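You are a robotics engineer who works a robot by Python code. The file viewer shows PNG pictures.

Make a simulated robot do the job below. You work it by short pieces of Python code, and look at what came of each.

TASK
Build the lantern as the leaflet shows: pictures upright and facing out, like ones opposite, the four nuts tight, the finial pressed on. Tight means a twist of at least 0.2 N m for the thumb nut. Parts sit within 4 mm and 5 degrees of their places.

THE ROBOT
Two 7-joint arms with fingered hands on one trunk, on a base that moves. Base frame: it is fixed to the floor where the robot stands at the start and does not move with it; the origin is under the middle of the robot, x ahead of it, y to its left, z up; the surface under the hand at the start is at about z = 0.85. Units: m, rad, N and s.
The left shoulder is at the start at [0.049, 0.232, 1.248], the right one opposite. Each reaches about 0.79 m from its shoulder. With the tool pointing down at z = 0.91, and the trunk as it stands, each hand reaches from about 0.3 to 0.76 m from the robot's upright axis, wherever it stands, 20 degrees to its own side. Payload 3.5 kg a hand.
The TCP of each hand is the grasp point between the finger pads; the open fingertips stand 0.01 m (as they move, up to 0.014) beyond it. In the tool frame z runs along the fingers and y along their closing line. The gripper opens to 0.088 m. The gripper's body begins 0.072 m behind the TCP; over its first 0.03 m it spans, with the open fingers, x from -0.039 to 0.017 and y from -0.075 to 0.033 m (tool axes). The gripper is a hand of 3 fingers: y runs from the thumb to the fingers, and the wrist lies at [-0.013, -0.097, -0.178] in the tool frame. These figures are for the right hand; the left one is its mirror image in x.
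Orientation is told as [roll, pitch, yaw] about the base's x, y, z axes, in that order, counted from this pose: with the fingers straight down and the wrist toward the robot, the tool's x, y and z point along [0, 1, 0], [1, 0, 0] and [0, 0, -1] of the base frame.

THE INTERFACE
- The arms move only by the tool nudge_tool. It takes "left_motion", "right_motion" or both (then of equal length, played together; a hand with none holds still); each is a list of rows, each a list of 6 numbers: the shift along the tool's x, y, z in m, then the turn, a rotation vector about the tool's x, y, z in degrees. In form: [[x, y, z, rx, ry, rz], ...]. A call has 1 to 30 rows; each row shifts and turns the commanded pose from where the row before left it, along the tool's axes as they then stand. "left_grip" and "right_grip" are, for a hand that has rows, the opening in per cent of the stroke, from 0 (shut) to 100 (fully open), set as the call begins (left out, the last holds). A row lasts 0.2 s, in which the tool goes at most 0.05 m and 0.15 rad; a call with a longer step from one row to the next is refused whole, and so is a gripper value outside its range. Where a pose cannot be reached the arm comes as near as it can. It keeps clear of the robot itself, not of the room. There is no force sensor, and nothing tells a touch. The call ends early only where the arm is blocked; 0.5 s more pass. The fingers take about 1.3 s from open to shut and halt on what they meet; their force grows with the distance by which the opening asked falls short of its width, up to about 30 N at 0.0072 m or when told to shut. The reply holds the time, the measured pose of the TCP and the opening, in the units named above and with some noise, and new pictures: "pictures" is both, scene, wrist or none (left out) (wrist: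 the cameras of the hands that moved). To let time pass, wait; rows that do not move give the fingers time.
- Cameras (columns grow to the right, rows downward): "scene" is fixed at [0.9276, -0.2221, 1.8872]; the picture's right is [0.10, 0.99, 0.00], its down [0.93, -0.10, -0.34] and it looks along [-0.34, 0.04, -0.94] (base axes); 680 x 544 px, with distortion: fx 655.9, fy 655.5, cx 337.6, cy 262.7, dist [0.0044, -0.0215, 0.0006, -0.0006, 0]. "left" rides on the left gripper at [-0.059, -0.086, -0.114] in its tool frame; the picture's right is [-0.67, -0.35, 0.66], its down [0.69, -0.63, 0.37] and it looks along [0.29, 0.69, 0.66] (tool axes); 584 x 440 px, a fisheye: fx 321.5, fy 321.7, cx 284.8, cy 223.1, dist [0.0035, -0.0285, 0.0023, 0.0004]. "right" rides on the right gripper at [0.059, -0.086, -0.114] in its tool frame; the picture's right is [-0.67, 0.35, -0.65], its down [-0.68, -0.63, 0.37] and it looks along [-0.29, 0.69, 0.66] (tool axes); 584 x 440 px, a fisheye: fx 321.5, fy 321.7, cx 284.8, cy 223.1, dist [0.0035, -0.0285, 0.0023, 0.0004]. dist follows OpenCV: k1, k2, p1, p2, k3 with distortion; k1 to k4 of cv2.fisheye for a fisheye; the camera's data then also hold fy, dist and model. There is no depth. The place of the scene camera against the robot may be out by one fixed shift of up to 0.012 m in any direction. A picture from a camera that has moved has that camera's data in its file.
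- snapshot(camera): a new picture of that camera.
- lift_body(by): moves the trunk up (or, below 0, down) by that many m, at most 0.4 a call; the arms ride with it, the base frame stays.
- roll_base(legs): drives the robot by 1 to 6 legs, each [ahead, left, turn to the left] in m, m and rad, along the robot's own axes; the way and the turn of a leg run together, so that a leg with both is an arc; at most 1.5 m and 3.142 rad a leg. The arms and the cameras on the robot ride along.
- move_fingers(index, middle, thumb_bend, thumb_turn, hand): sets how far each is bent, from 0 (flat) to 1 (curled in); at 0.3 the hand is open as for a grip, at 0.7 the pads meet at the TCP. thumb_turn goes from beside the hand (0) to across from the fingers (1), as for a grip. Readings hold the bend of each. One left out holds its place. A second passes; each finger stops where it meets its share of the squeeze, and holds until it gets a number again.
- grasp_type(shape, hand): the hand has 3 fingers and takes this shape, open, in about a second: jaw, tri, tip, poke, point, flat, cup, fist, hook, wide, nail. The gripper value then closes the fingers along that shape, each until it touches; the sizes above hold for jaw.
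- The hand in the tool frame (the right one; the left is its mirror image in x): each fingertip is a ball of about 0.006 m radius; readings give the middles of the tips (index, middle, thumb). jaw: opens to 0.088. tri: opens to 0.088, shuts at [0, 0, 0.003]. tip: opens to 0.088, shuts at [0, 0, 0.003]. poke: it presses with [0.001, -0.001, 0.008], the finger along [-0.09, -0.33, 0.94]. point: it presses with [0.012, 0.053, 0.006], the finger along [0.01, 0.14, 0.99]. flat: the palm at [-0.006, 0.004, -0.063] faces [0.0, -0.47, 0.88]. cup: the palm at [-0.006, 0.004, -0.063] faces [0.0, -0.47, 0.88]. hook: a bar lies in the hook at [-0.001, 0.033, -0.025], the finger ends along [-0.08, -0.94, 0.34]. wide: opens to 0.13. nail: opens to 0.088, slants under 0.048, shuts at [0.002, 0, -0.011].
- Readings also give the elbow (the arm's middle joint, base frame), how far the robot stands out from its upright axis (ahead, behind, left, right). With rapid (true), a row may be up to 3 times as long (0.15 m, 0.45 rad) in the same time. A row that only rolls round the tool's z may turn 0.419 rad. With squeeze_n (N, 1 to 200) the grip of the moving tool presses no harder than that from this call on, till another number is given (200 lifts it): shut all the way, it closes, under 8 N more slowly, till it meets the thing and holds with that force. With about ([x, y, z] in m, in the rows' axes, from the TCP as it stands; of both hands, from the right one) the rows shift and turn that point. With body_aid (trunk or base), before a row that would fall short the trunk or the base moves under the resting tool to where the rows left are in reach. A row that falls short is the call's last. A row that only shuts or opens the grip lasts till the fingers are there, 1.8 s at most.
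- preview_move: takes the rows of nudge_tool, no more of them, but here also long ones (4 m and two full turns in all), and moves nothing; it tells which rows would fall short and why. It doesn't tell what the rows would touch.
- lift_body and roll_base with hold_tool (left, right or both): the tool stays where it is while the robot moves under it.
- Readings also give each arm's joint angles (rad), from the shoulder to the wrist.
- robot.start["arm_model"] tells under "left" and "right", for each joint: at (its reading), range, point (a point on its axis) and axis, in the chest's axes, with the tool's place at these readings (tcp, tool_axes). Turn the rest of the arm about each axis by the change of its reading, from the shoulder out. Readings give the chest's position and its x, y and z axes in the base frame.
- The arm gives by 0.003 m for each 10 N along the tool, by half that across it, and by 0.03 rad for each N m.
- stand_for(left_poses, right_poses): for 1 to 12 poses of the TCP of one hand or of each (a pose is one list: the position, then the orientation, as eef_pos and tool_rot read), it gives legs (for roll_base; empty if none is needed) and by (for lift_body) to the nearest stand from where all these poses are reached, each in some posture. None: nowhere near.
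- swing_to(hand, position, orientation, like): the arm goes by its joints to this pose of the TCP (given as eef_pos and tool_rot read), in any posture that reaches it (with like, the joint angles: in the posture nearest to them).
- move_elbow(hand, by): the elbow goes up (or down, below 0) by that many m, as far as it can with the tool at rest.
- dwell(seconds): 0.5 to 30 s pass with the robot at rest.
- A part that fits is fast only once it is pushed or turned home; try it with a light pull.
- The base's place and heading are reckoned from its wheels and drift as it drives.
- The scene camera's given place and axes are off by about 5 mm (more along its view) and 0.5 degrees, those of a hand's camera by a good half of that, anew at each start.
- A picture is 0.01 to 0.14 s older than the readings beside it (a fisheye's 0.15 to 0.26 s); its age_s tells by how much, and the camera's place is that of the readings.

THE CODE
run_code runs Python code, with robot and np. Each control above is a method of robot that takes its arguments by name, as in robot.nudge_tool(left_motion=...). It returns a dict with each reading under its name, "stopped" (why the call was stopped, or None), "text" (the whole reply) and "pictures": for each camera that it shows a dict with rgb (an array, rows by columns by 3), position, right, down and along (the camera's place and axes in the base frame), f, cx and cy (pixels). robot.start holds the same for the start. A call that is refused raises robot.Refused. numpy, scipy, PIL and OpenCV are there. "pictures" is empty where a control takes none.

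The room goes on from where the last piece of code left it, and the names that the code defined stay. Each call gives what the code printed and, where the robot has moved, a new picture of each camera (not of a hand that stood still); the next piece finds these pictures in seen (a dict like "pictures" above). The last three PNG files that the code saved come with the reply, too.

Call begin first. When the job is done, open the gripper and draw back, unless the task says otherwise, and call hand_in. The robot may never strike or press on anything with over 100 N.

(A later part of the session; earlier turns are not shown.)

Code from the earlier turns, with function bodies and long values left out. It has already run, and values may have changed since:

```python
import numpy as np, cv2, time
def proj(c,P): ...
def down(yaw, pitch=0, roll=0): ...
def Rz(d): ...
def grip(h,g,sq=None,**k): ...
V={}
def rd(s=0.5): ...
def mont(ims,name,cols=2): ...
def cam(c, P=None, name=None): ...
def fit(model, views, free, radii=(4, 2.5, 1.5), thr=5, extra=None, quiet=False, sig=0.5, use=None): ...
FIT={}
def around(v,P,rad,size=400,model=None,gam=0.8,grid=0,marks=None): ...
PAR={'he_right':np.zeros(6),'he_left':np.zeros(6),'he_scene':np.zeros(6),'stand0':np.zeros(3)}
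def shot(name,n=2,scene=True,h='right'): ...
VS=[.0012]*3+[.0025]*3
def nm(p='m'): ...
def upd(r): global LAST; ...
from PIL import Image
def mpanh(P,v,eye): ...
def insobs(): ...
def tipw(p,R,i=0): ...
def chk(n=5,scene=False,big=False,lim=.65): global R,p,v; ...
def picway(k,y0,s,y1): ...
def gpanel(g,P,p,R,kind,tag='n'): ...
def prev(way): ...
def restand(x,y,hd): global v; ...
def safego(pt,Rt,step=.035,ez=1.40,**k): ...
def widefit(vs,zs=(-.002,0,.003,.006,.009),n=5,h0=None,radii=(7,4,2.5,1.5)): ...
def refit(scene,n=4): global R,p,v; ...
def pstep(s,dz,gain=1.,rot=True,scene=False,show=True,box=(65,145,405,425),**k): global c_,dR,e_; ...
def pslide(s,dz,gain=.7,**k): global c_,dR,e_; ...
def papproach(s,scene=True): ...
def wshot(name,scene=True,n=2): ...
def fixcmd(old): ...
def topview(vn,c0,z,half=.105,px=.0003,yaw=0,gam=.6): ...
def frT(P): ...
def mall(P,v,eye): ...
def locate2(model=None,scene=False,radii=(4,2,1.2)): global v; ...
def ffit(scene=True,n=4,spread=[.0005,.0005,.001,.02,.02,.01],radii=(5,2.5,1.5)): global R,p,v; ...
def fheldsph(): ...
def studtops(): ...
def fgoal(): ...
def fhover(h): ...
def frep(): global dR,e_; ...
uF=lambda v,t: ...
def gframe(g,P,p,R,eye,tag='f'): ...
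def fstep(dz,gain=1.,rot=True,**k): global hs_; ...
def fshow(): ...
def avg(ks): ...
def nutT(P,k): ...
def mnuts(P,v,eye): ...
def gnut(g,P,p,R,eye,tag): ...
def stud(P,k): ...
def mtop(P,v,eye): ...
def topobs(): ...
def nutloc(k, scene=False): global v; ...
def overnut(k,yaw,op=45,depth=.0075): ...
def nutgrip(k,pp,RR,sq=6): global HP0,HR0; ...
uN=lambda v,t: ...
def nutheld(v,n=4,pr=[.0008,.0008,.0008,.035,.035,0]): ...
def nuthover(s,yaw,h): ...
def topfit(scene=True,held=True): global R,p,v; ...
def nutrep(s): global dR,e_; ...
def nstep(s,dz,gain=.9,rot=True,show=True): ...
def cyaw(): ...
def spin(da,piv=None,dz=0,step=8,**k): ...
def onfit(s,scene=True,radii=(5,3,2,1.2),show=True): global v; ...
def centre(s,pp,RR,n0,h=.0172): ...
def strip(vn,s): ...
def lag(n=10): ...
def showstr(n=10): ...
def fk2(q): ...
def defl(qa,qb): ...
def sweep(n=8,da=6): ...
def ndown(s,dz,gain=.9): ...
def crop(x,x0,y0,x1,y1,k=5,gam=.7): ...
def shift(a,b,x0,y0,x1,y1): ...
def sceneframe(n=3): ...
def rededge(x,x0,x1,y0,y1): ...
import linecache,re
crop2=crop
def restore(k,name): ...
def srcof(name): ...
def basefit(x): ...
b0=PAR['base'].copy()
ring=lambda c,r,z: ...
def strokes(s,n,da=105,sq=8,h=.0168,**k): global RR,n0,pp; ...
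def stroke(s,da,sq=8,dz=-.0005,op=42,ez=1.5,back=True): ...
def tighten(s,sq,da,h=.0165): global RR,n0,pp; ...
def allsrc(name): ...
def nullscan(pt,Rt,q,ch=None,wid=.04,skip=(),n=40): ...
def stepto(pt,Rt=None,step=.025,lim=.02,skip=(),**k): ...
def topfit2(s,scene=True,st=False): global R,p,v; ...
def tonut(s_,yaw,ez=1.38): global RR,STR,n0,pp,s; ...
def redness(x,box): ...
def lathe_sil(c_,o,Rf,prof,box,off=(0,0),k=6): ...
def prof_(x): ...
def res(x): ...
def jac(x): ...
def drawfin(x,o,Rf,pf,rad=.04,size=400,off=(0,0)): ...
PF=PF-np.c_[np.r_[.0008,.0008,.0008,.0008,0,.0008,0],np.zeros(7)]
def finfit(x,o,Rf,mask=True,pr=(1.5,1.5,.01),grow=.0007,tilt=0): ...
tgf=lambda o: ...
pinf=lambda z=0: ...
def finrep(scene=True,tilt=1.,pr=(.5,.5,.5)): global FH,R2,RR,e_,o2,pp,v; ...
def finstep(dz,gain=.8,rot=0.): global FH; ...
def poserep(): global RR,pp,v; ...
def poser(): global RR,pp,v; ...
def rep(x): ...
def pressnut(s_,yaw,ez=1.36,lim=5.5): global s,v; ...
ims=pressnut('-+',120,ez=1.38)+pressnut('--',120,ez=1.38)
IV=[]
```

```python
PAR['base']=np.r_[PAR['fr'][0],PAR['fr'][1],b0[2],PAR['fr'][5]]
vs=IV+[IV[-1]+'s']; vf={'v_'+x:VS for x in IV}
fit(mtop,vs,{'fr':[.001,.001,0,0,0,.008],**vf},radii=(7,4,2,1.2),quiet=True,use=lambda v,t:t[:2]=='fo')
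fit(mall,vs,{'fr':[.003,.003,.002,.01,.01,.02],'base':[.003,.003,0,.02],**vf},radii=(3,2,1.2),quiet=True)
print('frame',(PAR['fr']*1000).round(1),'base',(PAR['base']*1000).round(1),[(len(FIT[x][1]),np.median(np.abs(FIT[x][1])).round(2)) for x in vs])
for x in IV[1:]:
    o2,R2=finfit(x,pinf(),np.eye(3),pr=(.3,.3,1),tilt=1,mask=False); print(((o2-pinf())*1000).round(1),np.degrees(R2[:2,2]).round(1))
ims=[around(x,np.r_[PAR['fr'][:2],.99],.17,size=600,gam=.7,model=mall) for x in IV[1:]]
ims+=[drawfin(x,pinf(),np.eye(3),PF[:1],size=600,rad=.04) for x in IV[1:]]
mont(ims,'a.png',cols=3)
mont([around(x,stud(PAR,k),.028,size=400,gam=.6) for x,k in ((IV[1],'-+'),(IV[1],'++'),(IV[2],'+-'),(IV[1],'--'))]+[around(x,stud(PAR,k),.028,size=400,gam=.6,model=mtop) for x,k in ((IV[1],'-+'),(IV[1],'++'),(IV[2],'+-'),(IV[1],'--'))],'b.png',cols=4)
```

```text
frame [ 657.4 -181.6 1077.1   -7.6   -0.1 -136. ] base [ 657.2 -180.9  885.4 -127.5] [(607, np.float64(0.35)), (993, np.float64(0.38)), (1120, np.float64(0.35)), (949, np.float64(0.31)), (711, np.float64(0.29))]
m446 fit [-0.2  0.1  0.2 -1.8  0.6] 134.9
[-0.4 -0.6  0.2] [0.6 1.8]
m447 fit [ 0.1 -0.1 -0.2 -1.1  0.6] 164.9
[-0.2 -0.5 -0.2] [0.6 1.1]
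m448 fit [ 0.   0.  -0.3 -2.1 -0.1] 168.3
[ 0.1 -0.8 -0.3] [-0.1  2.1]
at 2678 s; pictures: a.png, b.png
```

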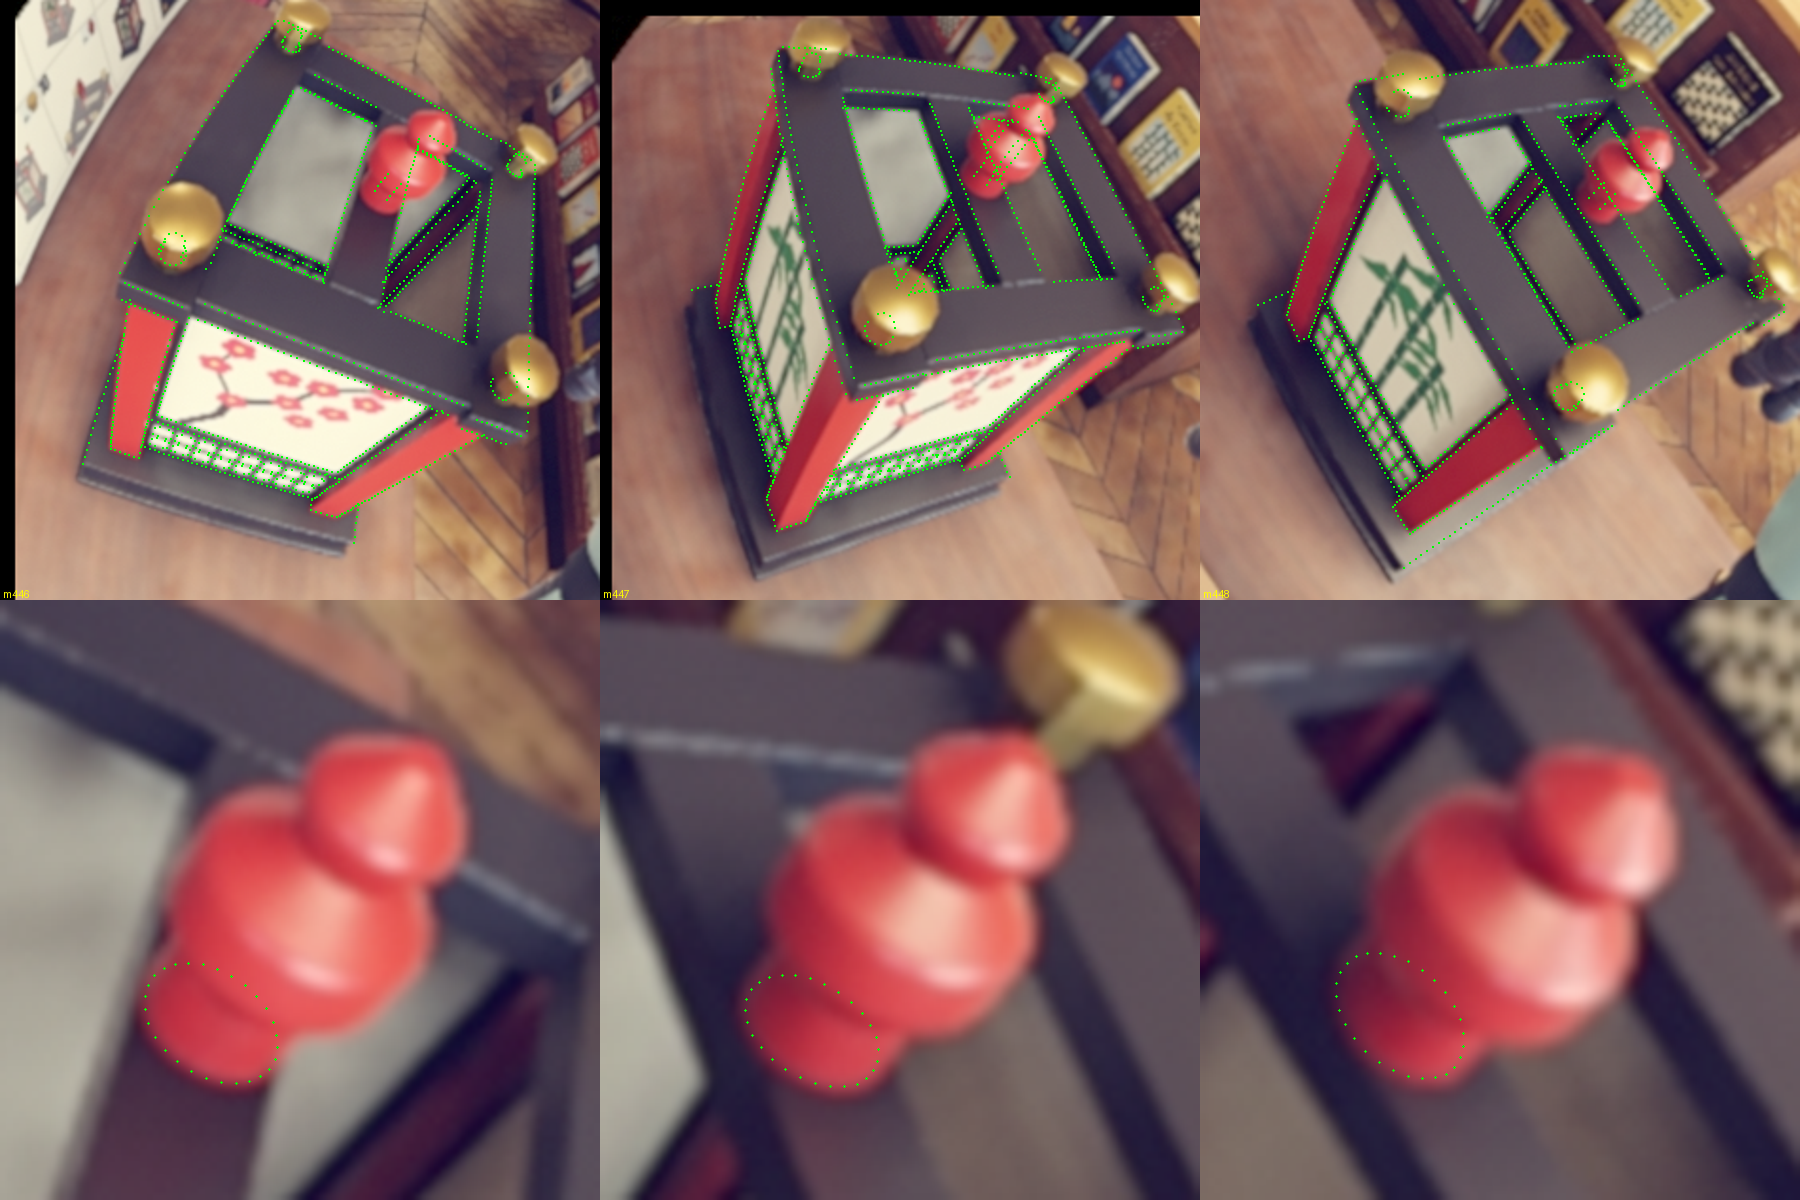

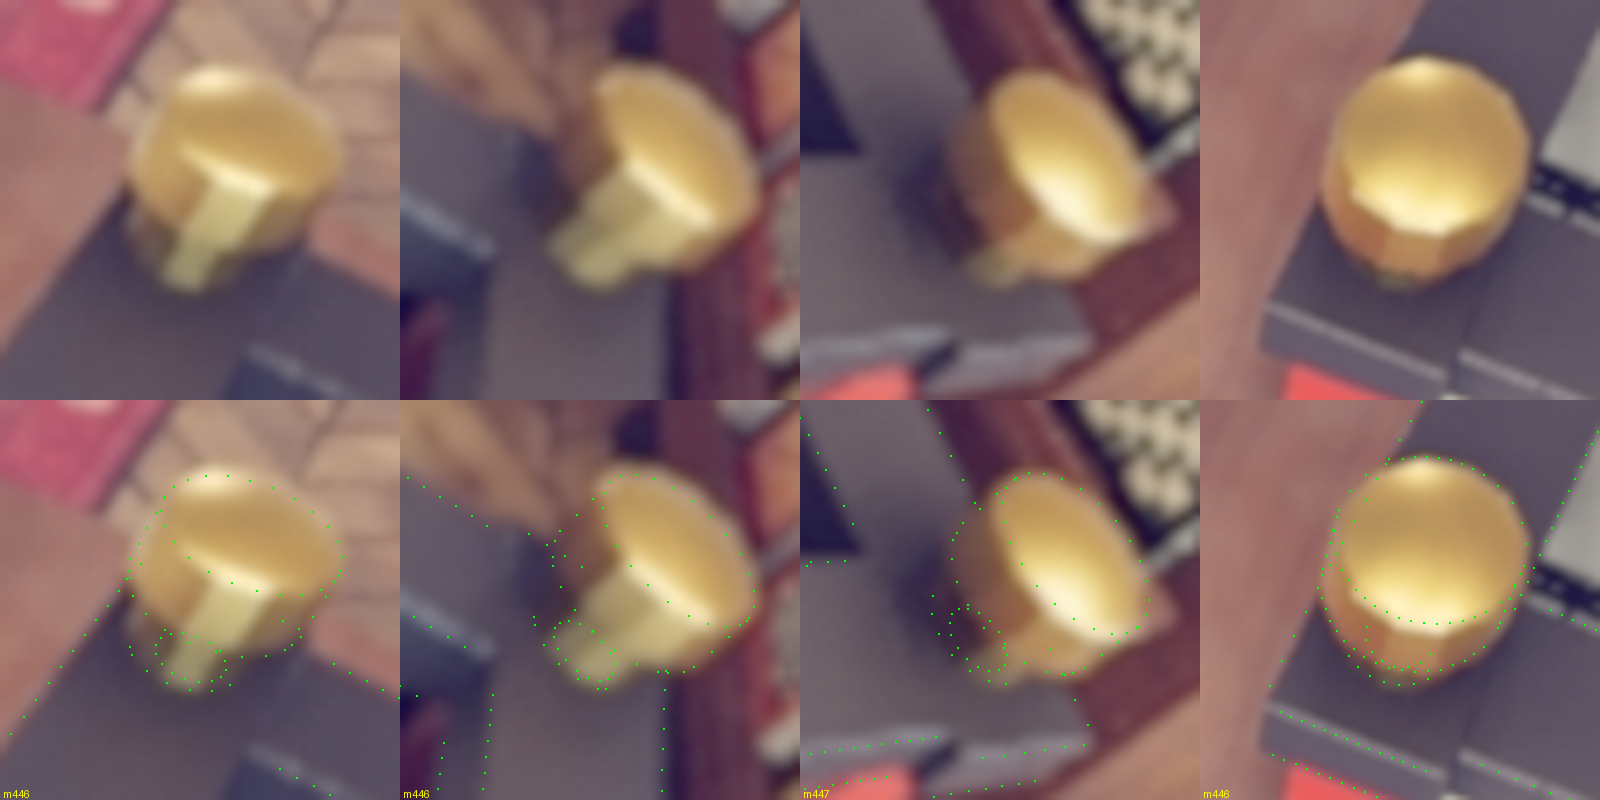

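```python
safego(np.array([.44,-.38,1.16]),down(50),step=.05,ez=1.36); rd(2)
shot('end',6,scene=True)
def side(x,ang,w=.085,z0=-.005,z1=.2,k=1900):
    b=np.r_[PAR['base'][:3]]; Rs=Rz(np.degrees(PAR['base'][3])+ang); U,Z=np.meshgrid(np.linspace(-w,w,int(2*w*k)),np.linspace(z1,z0,int((z1-z0)*k)))
    X_=b+np.stack([0*U+.0715,U,Z],-1)@Rs.T; uv=proj(cam(x),X_.reshape(-1,3)).reshape(*U.shape,2).astype(np.float32)
    return Image.fromarray((np.clip(cv2.remap(V[x]['rgb'].astype(np.float32),uv[...,0],uv[...,1],cv2.INTER_CUBIC)/255,0,1)**.7*255).astype(np.uint8))
mont([side('ends',0),side(IV[3],180),side(IV[1],-90)],'a.png',cols=3)
crop2('ends',440,95,625,205,7,.9).save('b.png')
A=robot.start['pictures']['scene']['rgb']; Image.fromarray(np.concatenate([A,np.clip(V['ends']['rgb'],0,255).astype(np.uint8)],1)).save('c.png')
V['st0']={'rgb':A}
for n_,bx in dict(leaflet=(500,25,650,200),rack=(200,195,340,212),panelrack=(95,380,185,412),xylo=(0,125,60,315)).items(): print(n_,shift('st0','ends',*bx))
```

```text
r at [ 0.4403 -0.3778  1.1591] [-0.1  0.2 49.7] err [ 0.3  2.2 -0.9] w 0.0833 q [ 2.   1.5  1.7  1.7  0.7  2.1 -0.4] elz 1.45 (9, '', '')
leaflet [ 0.09 -0.13]
rack [-0.06  0.11]
panelrack [-0.08 -0.09]
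xylo [ 0.04 -0.01]
at 2686 s; pictures: scene, right, a.png, b.png, c.png
```

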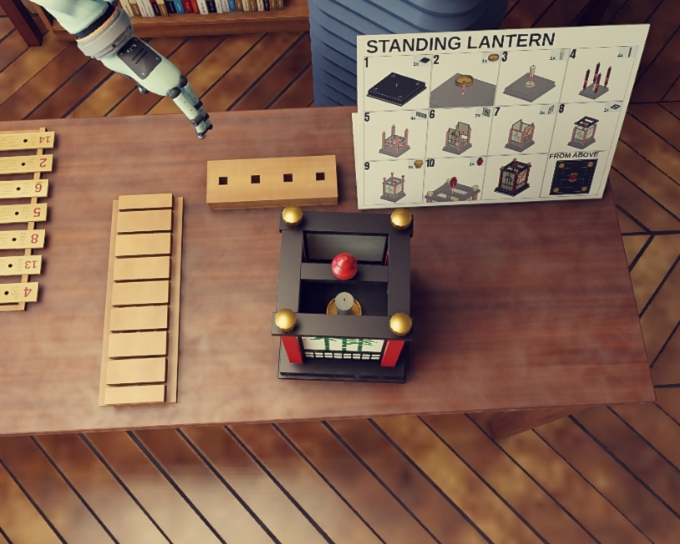

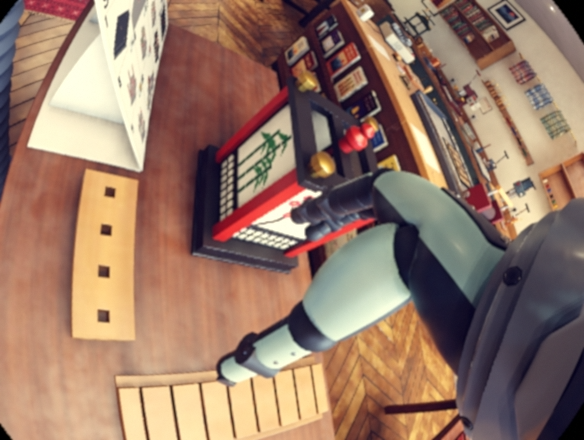

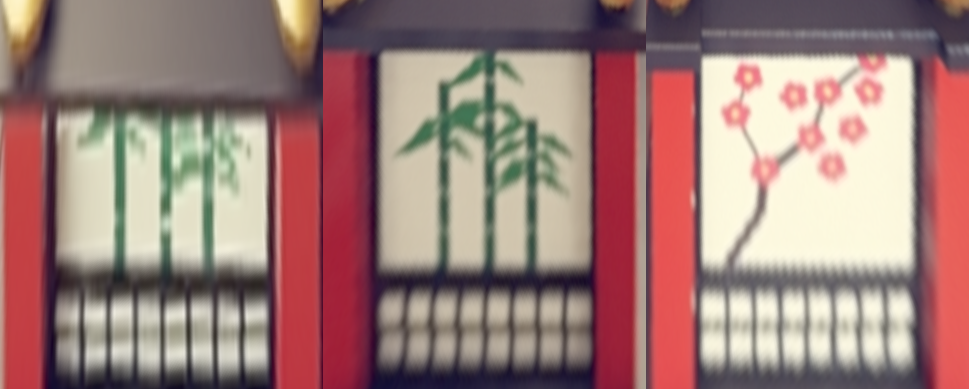

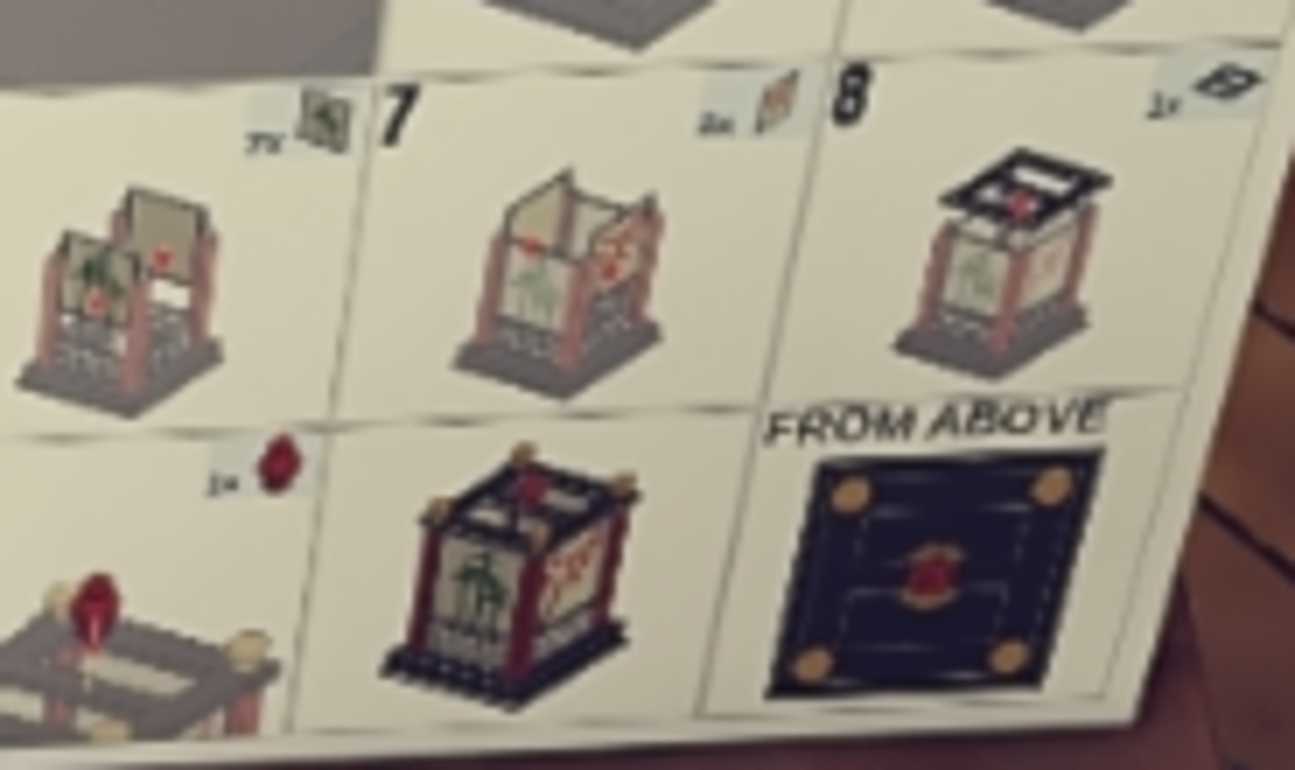

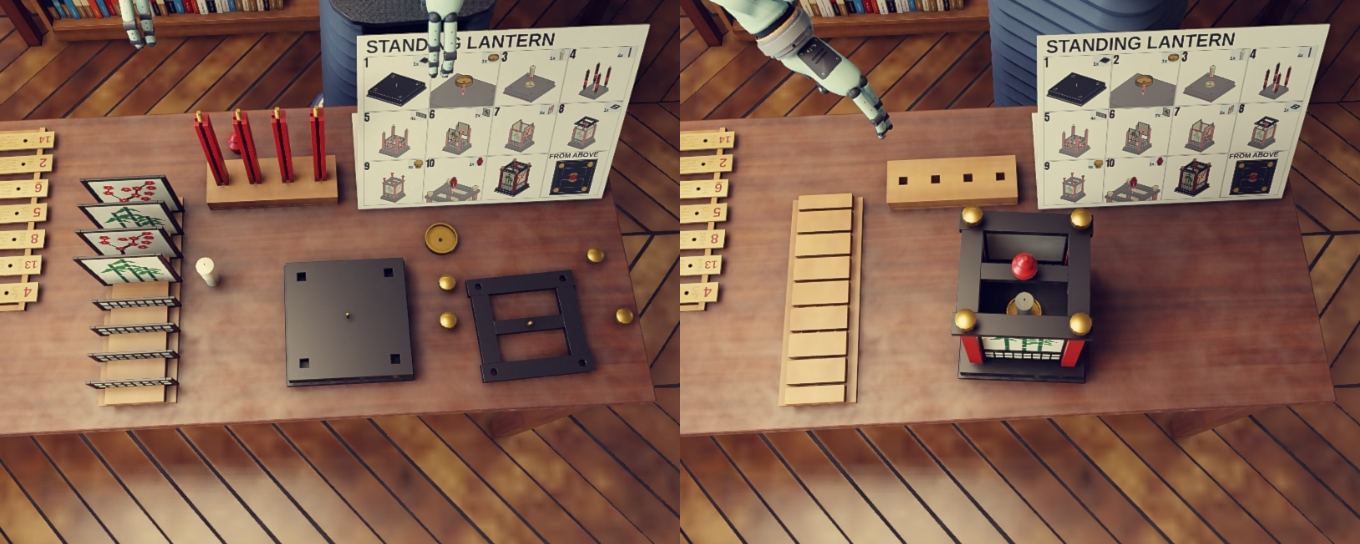

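Request:
hand_in()

```text
Handed in.
```

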